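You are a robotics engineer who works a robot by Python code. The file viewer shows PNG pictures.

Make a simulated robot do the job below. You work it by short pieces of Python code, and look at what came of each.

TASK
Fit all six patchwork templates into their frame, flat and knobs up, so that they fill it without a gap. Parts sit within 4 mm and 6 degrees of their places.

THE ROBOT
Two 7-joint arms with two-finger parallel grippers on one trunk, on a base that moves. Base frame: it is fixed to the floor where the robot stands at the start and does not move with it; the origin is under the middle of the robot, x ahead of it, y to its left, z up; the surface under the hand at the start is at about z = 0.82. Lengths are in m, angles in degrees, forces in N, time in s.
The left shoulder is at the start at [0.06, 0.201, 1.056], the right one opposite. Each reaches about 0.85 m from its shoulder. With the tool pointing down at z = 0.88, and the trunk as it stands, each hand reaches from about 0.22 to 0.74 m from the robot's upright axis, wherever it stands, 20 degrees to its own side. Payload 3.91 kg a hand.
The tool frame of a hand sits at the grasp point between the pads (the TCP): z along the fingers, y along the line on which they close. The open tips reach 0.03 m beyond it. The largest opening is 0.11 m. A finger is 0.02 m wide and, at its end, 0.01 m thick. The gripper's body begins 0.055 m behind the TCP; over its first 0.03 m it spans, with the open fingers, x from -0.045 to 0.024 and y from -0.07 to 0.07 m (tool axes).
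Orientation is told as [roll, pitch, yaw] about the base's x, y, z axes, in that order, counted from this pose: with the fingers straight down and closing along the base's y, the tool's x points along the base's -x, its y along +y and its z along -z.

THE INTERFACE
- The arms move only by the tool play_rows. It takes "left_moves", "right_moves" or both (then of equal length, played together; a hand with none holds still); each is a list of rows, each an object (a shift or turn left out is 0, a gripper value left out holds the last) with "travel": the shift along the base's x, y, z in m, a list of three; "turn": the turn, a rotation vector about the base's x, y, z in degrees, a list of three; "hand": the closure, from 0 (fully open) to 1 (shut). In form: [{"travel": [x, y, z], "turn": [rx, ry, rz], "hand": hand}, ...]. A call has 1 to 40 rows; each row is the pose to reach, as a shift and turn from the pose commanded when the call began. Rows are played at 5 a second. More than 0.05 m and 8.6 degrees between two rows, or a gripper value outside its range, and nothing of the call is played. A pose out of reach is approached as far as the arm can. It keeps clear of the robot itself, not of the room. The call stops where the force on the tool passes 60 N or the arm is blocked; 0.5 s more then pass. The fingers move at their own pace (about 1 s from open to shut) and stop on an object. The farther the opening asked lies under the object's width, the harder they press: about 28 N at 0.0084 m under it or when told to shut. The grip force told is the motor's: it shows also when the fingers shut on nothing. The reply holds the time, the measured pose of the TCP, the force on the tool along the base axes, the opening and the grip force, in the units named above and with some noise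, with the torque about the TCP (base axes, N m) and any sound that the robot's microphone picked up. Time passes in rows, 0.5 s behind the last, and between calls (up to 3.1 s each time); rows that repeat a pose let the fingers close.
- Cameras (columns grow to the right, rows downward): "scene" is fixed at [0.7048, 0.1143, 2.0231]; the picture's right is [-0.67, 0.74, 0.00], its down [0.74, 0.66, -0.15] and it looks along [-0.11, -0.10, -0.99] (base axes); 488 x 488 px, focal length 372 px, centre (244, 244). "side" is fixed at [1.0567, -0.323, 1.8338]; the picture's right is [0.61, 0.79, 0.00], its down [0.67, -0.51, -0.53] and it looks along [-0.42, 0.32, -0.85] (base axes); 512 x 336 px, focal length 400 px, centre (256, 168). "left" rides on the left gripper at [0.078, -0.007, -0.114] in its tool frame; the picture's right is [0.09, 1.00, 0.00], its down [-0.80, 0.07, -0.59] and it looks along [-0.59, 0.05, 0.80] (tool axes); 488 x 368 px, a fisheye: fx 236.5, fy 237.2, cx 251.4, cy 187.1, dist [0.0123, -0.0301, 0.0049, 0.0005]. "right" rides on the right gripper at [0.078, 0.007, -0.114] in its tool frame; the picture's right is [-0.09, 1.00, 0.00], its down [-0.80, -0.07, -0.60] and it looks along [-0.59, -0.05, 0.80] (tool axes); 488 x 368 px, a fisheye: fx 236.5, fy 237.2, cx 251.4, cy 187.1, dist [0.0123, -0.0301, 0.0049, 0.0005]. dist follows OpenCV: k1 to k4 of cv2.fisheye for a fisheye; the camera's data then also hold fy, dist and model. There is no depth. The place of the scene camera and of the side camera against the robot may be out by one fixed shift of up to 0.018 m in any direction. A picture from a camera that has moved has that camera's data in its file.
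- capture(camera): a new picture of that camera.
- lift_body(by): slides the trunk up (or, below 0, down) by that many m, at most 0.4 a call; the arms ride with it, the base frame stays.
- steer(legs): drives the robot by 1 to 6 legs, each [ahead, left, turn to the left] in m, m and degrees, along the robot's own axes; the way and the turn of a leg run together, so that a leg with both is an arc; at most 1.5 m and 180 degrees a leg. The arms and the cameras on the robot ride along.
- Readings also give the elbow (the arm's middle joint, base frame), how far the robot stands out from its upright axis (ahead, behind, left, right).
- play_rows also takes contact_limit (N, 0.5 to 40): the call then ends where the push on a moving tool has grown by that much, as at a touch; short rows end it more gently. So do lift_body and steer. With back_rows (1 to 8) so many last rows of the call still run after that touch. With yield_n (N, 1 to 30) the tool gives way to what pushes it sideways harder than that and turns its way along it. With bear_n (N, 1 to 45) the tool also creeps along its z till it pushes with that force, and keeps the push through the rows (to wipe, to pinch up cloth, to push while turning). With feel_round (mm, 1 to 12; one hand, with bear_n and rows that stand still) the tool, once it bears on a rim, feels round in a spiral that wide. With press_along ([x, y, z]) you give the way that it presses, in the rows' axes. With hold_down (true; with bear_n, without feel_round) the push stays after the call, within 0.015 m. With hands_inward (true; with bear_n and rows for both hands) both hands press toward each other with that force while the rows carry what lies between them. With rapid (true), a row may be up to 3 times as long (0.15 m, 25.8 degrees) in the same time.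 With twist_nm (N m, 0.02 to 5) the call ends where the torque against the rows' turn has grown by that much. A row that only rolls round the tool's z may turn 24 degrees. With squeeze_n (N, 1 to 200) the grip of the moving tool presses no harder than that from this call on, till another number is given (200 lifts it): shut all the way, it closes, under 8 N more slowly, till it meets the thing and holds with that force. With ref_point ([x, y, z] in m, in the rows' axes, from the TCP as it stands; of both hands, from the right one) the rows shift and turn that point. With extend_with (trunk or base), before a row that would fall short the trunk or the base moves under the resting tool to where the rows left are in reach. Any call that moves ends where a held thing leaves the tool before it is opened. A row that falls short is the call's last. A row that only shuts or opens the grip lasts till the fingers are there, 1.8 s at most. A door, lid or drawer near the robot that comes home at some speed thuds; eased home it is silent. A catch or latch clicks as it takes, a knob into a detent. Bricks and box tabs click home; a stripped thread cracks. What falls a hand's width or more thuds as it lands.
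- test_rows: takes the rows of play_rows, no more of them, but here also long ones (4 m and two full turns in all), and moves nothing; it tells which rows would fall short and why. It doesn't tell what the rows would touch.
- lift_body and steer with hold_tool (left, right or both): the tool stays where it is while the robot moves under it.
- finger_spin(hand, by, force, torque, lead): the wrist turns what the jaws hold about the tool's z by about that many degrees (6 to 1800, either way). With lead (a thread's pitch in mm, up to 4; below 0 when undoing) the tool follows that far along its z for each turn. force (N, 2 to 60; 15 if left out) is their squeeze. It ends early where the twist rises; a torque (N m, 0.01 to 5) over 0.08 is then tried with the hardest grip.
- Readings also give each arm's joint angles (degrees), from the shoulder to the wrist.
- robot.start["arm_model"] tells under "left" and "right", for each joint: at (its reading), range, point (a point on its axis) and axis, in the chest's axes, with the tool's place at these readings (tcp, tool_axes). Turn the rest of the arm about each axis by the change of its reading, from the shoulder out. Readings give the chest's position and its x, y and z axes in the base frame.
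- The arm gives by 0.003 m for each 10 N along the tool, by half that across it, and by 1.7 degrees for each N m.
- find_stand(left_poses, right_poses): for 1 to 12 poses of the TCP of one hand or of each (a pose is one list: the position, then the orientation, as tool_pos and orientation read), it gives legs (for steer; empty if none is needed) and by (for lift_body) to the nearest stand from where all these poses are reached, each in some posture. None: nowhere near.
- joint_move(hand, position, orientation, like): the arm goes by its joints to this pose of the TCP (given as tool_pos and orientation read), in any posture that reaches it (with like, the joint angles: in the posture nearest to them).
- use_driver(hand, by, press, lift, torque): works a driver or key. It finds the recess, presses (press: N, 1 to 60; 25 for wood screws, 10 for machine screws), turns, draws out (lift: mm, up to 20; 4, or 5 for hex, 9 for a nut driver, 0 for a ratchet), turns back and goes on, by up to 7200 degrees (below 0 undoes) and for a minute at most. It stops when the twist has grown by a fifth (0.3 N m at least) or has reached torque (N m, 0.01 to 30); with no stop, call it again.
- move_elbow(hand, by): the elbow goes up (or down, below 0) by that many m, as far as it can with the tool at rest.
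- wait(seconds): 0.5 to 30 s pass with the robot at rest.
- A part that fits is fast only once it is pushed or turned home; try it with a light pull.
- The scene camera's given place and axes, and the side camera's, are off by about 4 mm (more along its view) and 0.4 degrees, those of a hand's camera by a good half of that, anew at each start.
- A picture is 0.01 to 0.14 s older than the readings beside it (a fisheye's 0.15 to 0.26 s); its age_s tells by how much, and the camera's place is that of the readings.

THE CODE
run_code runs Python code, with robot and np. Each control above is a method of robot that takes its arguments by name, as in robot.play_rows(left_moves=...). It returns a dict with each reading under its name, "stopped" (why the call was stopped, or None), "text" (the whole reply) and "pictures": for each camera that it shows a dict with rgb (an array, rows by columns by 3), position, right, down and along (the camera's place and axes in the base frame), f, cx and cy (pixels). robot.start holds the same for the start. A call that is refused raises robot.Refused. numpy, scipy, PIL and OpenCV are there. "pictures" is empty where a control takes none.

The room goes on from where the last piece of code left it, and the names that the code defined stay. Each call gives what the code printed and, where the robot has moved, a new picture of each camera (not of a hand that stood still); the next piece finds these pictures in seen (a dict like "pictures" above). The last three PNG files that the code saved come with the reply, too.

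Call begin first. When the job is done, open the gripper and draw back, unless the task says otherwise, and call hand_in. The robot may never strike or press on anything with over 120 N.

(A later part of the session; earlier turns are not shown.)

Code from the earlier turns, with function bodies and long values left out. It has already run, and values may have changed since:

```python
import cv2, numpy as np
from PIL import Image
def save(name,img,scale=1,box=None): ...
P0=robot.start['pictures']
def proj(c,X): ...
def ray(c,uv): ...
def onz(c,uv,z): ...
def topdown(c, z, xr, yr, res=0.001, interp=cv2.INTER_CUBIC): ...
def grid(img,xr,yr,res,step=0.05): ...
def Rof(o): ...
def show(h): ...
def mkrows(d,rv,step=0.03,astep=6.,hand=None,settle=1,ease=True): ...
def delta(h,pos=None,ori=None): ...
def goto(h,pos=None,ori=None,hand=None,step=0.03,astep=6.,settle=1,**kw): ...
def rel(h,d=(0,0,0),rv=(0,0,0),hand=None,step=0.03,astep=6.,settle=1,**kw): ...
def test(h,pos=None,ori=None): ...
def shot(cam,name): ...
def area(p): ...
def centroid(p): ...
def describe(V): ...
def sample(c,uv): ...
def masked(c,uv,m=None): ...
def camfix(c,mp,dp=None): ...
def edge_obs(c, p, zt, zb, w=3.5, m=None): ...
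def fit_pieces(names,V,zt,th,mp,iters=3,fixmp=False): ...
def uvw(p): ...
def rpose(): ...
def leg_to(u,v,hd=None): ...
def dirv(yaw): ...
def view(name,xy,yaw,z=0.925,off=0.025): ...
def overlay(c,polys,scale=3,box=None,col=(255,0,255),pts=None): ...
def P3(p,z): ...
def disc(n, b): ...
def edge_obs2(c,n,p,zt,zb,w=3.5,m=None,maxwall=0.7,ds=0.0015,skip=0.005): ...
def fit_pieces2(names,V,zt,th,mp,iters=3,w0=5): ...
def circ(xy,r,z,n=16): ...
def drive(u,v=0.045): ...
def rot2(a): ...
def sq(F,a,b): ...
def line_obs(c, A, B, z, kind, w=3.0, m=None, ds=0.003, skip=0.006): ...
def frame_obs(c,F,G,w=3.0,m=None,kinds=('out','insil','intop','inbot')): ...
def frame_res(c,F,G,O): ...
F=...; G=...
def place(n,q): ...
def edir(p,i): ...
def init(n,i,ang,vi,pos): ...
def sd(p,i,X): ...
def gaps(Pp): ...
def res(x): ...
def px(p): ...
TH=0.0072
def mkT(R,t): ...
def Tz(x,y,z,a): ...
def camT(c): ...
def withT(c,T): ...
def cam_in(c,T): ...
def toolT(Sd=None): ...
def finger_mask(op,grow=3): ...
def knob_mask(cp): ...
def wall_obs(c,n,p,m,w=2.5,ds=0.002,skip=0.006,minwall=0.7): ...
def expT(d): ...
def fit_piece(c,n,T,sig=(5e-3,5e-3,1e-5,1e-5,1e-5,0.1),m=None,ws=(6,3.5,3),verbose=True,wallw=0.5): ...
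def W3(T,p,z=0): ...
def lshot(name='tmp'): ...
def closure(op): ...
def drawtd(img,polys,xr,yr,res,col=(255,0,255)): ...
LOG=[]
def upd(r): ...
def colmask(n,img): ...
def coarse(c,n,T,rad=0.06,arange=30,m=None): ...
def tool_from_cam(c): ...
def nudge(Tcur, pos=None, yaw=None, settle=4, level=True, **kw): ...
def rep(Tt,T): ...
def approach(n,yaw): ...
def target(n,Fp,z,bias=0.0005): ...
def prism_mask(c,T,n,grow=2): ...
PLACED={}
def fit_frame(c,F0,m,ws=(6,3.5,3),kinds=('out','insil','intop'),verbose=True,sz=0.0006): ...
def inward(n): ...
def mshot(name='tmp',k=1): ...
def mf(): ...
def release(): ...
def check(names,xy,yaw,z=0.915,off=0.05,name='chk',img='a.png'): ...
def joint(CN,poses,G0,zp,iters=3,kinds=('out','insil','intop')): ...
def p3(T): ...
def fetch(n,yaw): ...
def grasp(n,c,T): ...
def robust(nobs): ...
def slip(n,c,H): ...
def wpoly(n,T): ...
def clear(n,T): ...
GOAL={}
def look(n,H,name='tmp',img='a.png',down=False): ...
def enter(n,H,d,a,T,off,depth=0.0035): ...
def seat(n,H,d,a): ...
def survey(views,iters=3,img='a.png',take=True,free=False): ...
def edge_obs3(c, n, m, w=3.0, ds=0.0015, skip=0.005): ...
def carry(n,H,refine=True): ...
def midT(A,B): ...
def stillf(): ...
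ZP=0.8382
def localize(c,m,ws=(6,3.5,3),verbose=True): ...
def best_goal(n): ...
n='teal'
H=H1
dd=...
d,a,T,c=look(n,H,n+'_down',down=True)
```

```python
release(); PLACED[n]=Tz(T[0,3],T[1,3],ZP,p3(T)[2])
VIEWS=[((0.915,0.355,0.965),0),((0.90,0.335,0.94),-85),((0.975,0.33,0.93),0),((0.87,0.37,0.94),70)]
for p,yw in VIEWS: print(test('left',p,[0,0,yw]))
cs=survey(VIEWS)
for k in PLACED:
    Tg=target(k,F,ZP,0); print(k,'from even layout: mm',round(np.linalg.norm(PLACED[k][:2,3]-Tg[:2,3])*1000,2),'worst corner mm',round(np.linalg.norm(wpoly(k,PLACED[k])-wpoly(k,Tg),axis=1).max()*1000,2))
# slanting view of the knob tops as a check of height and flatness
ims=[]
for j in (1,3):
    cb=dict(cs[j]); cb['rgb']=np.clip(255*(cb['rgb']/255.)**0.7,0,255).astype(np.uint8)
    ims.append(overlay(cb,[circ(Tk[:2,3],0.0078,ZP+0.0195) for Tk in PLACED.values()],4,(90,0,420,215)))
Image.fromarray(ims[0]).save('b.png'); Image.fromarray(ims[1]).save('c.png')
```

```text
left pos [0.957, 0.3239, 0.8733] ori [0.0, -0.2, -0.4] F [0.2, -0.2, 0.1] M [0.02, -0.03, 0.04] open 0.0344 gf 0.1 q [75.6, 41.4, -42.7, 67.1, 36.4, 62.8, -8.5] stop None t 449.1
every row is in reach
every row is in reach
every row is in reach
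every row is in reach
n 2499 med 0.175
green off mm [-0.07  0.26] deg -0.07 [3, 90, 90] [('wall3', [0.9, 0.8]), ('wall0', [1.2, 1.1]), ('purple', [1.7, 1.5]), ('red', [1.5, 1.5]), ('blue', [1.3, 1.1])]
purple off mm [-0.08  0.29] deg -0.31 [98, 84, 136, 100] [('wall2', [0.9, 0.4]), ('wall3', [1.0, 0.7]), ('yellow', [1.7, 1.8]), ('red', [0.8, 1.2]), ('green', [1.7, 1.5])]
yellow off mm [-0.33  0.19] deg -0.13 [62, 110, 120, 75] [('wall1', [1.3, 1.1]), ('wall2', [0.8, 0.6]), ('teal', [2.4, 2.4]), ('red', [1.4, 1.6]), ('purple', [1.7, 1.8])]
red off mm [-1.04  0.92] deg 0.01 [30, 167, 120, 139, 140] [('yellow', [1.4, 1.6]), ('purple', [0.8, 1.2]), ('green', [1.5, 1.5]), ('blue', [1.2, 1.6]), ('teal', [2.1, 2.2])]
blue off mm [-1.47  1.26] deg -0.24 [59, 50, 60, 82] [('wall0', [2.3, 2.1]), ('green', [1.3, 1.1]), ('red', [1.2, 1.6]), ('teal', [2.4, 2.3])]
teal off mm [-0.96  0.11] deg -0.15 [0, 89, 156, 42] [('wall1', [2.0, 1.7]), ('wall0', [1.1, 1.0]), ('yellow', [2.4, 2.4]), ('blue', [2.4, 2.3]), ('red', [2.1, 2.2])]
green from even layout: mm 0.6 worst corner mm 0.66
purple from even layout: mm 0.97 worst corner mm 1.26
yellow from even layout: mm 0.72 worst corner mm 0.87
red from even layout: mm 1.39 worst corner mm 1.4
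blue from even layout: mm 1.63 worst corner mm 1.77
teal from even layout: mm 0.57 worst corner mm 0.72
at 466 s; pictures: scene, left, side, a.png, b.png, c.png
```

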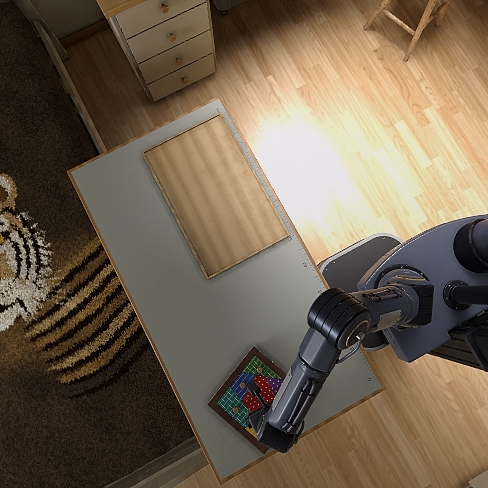

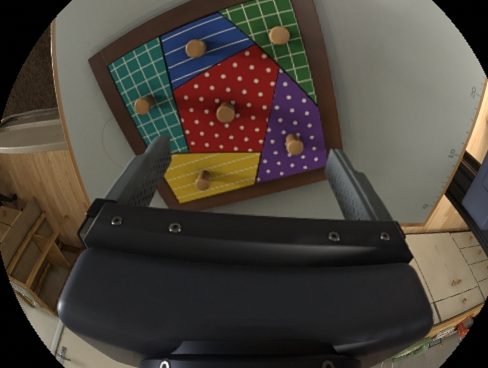

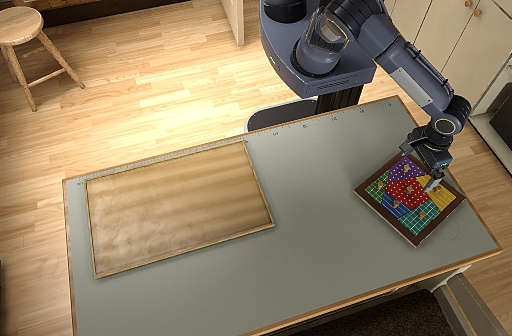

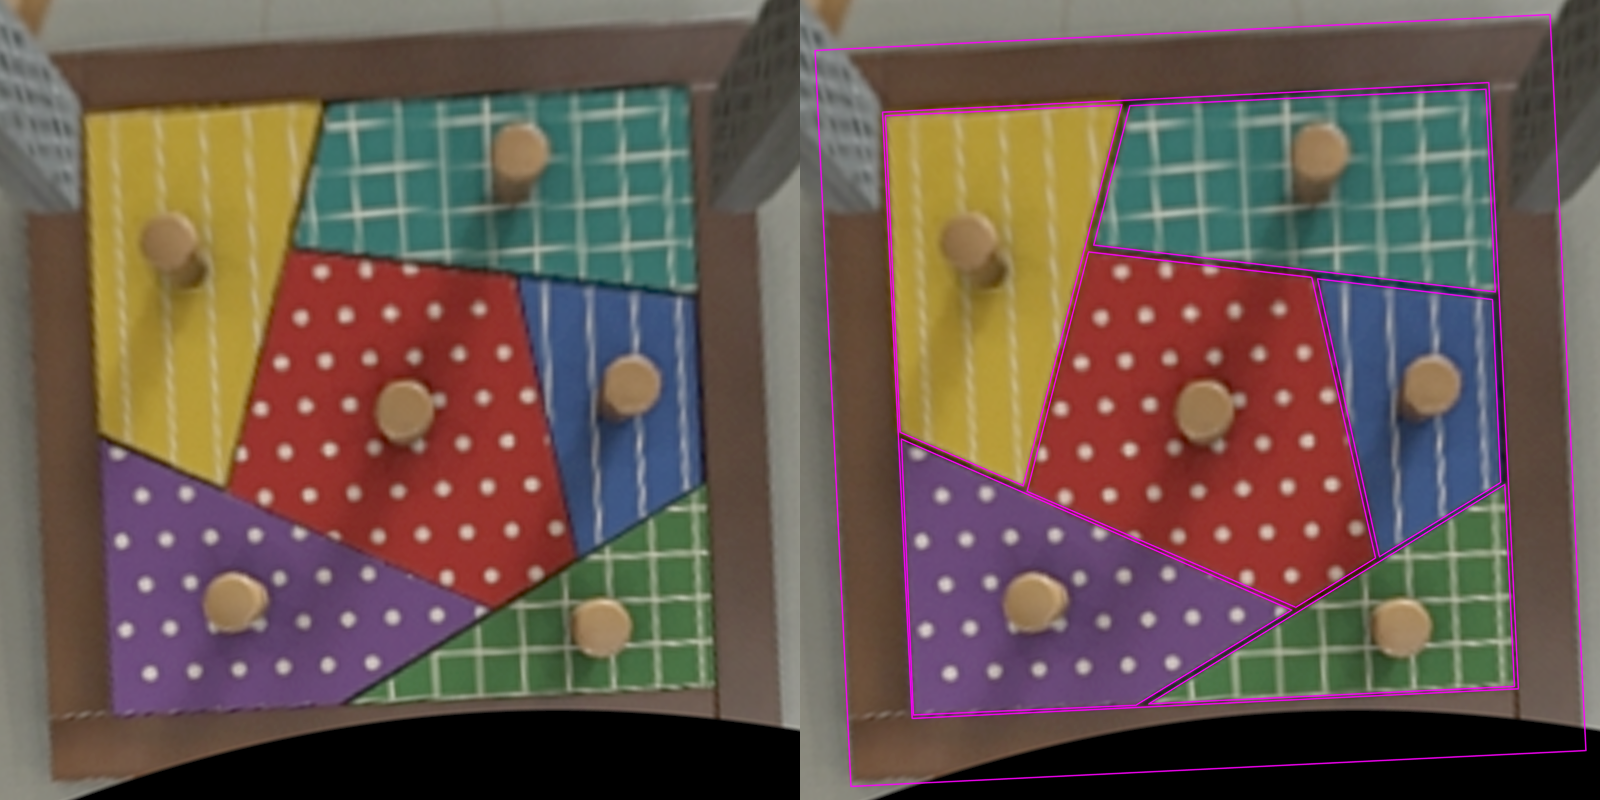

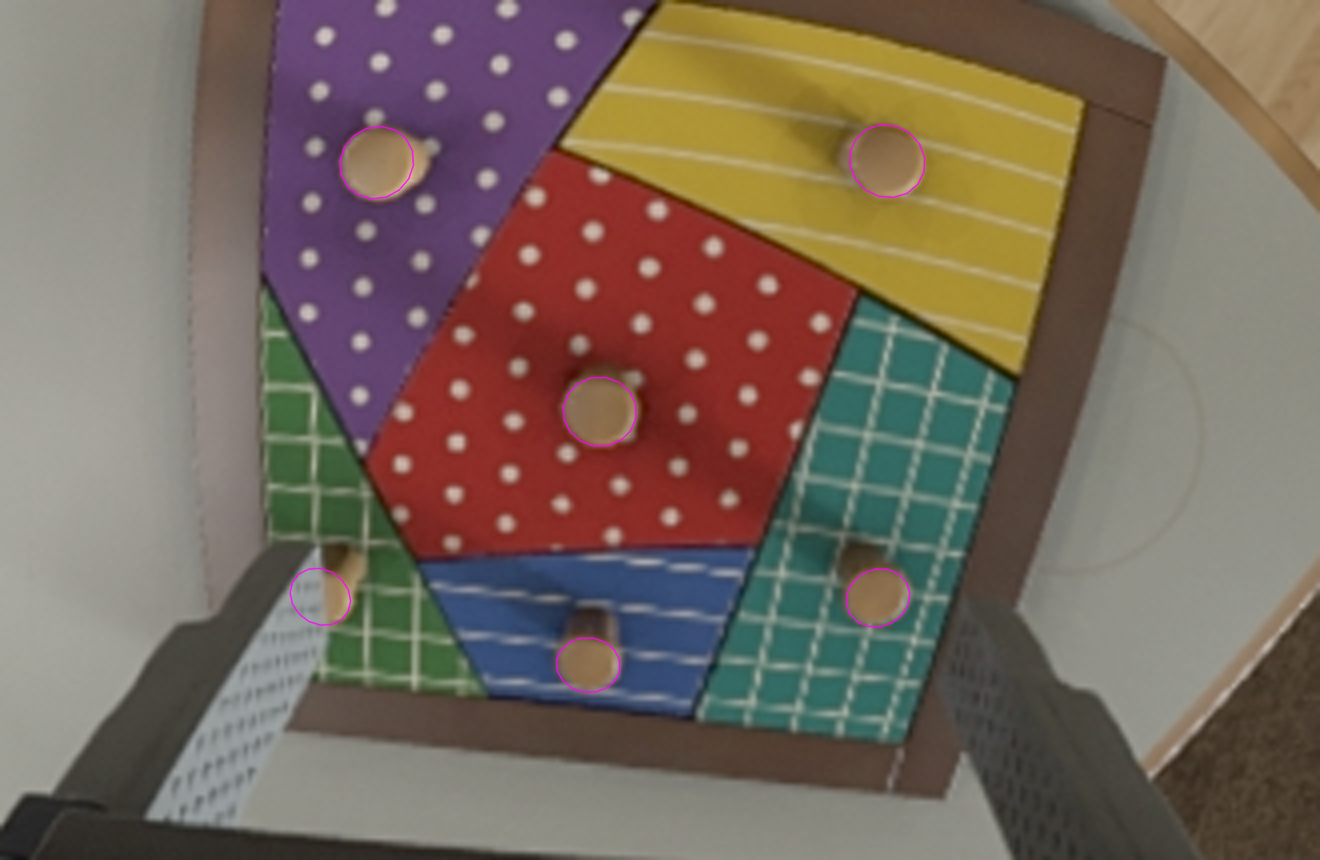

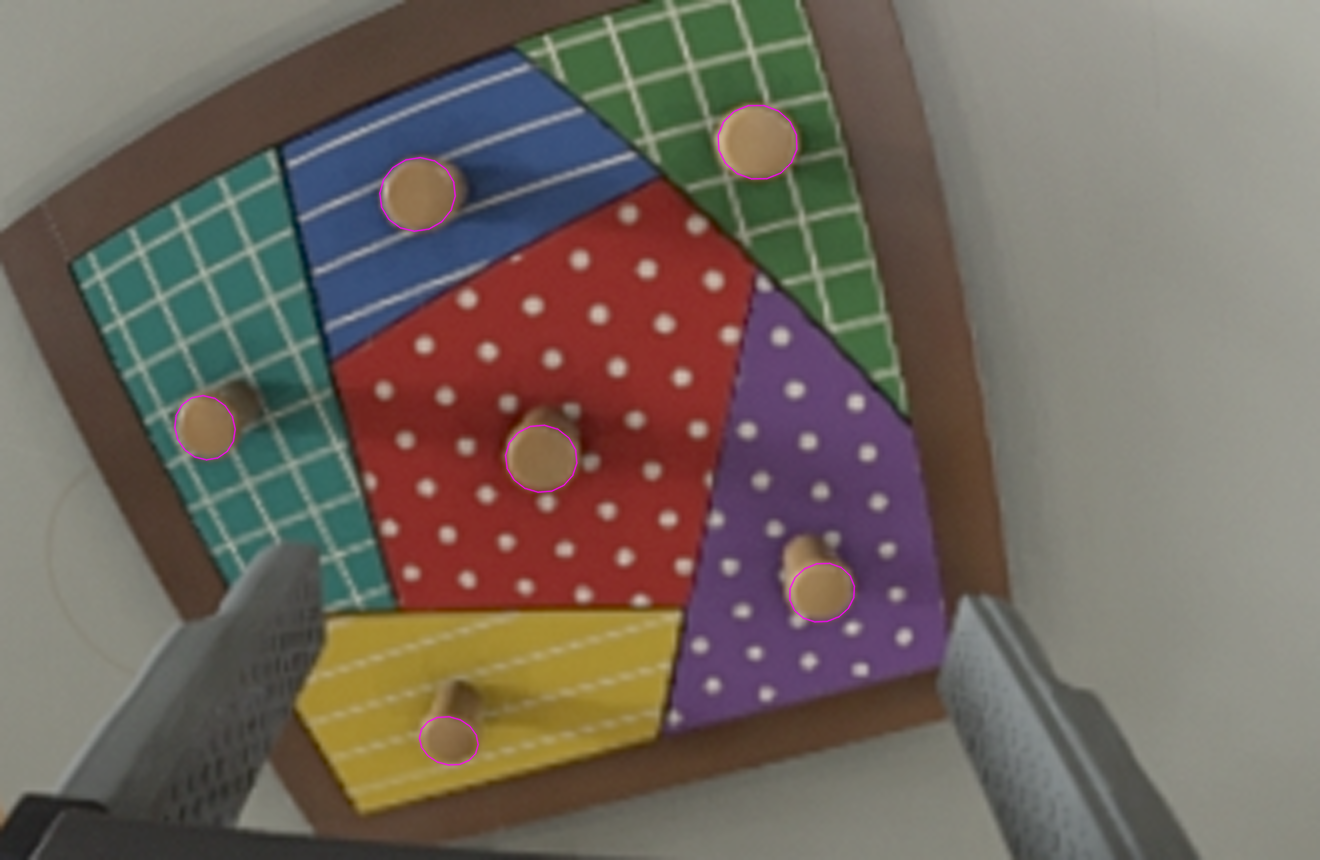

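```python
goto('left',[0.86,0.36,1.05],[0,0,40],hand=0.0)
print(test('left',[0.56,0.20,1.10],[0,0,-60]))
goto('left',[0.56,0.20,1.10],[0,0,-60],hand=0.0,settle=2); show('left'); show('right')
upd(robot.wait(seconds=2))
s=shot('scene','end_scene'); sd_=shot('side','end_side')
Image.fromarray(np.hstack([cv2.resize(x['rgb'],None,fx=1.5,fy=1.5,interpolation=cv2.INTER_CUBIC) for x in (P0['scene'],s)])).save('a.png')
Image.fromarray(np.hstack([cv2.resize(x['rgb'][135:260,345:475],None,fx=5,fy=5,interpolation=cv2.INTER_CUBIC) for x in (P0['side'],sd_)])).save('b.png')
print(set(l.split(':')[0] for t in LOG for l in t.split('\n')))
```

```text
every row is in reach
left pos [0.5603, 0.201, 1.101] ori [0.1, -0.1, -60.1] F [-0.4, 0.6, 0.8] M [-0.04, -0.02, -0.04] open 0.1103 gf 0.1 q [9.7, -19.1, -15.2, 111.1, -23.6, 79.4, 28.1] stop None t 472.8
right pos [-0.1259, 0.4668, 1.1196] ori [-0.1, 0.2, -139.7] F [0.0, 0.3, 0.1] M [-0.02, 0.01, 0.03] open 0.1099 gf 0.0 q [12.2, -26.4, 1.1, 117.8, -19.1, 85.1, 19.8] stop None t 472.8
{'right_grasp_force', 'stopped in row 7 (left hand)', 'left_elbow', 'right_orientation', 'clock', 'right_force', 'right_mean force', 'chest position', 'left_tool_pos', 'right_elbow', 'stopped in row 5 (left hand)', 'chest axes', 'right_moment', 'right_tool_pos', 'right_joint angles', "left joints allow a turn about the tool's z of", 'left_force', 'left_opening', 'trunk travel left (down, up)', 'left_grasp_force', 'taken', 'robot x, y, heading', 'left_joint angles', 'stopped in row 2 (left hand)', 'stopped in row 6 (left hand)', 'left_moment', 'stands out', 'left_orientation', 'right_opening', 'left_mean force'}
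at 475 s; pictures: scene, left, side, a.png, b.png
```

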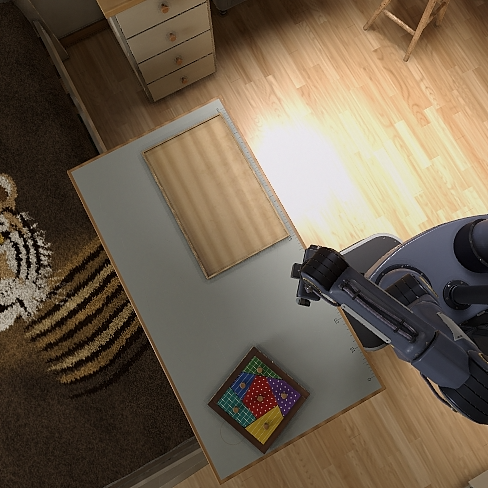

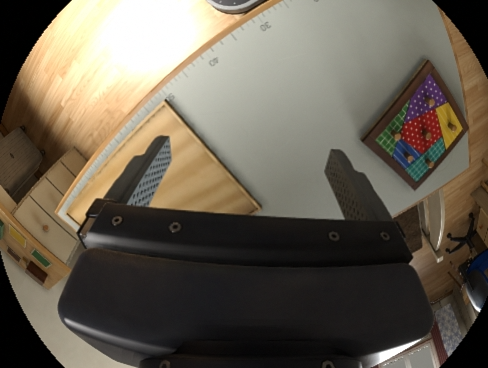

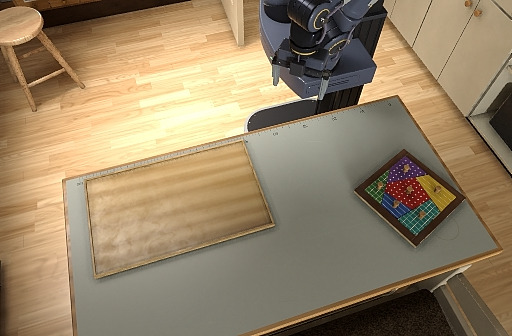

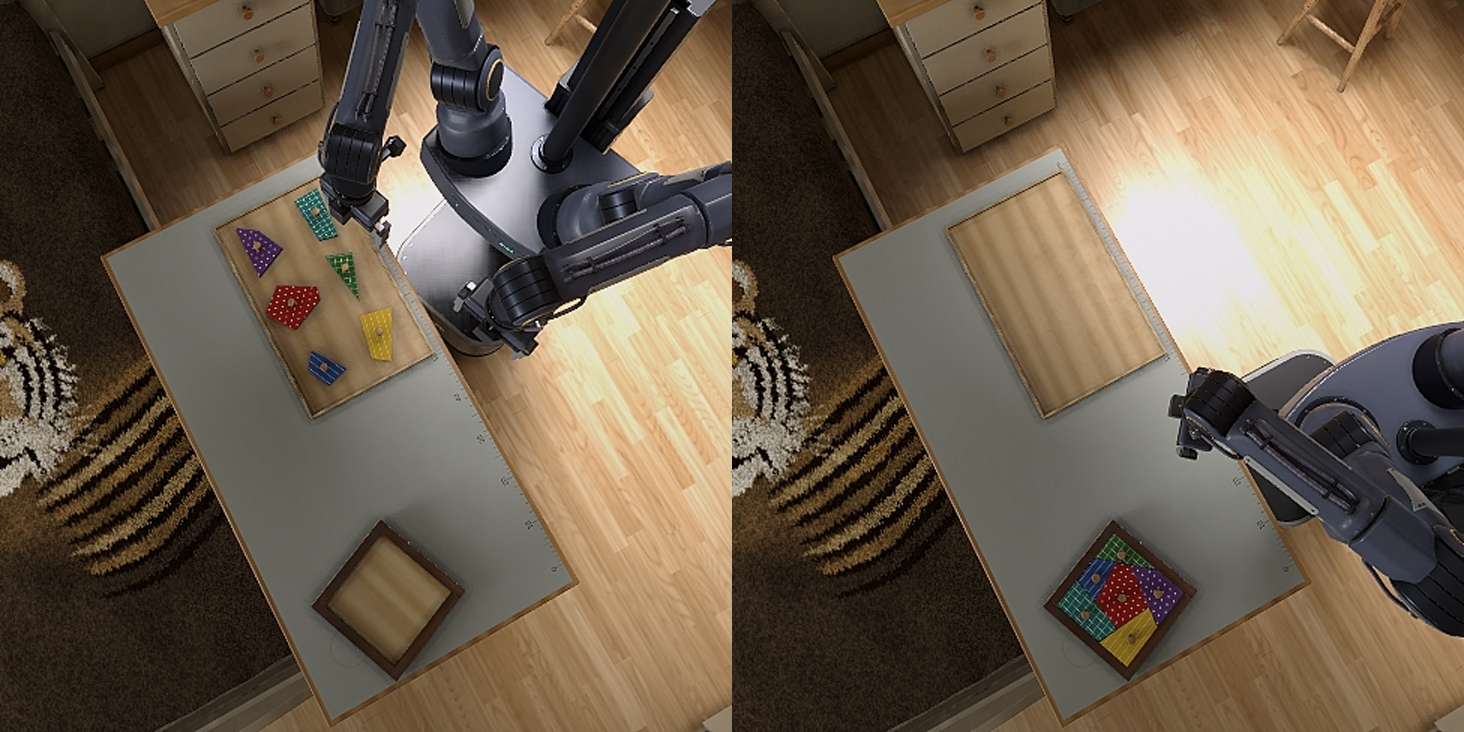

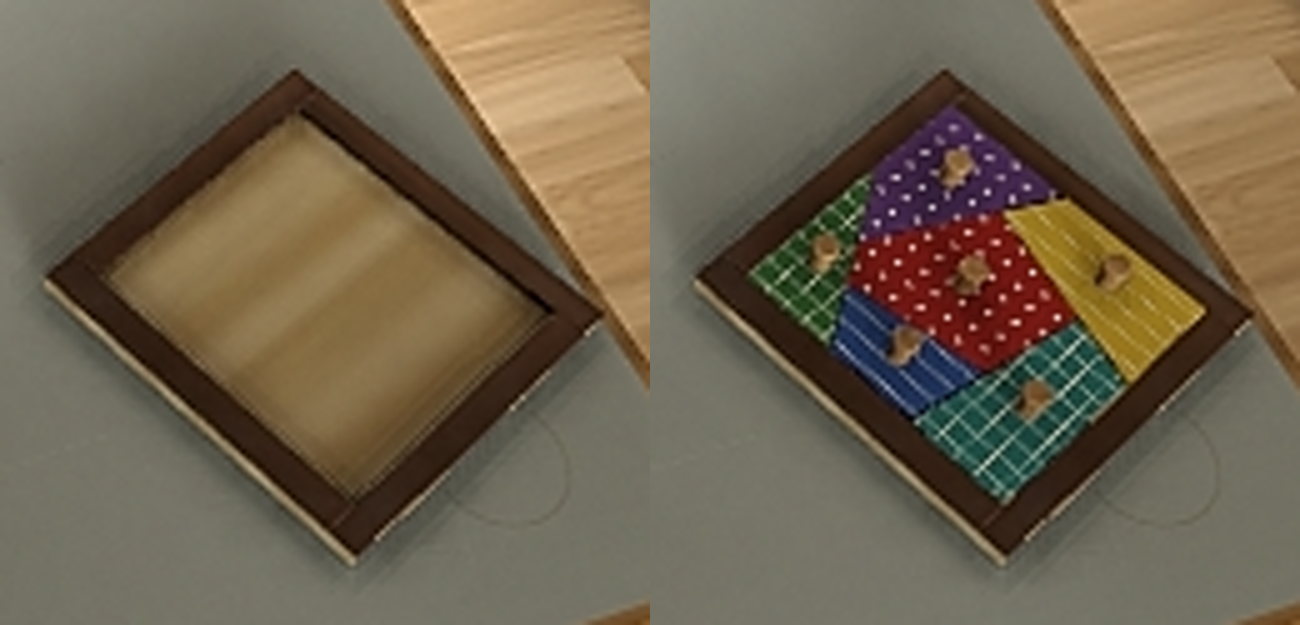

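Request:
hand_in()

```text
Handed in.
```

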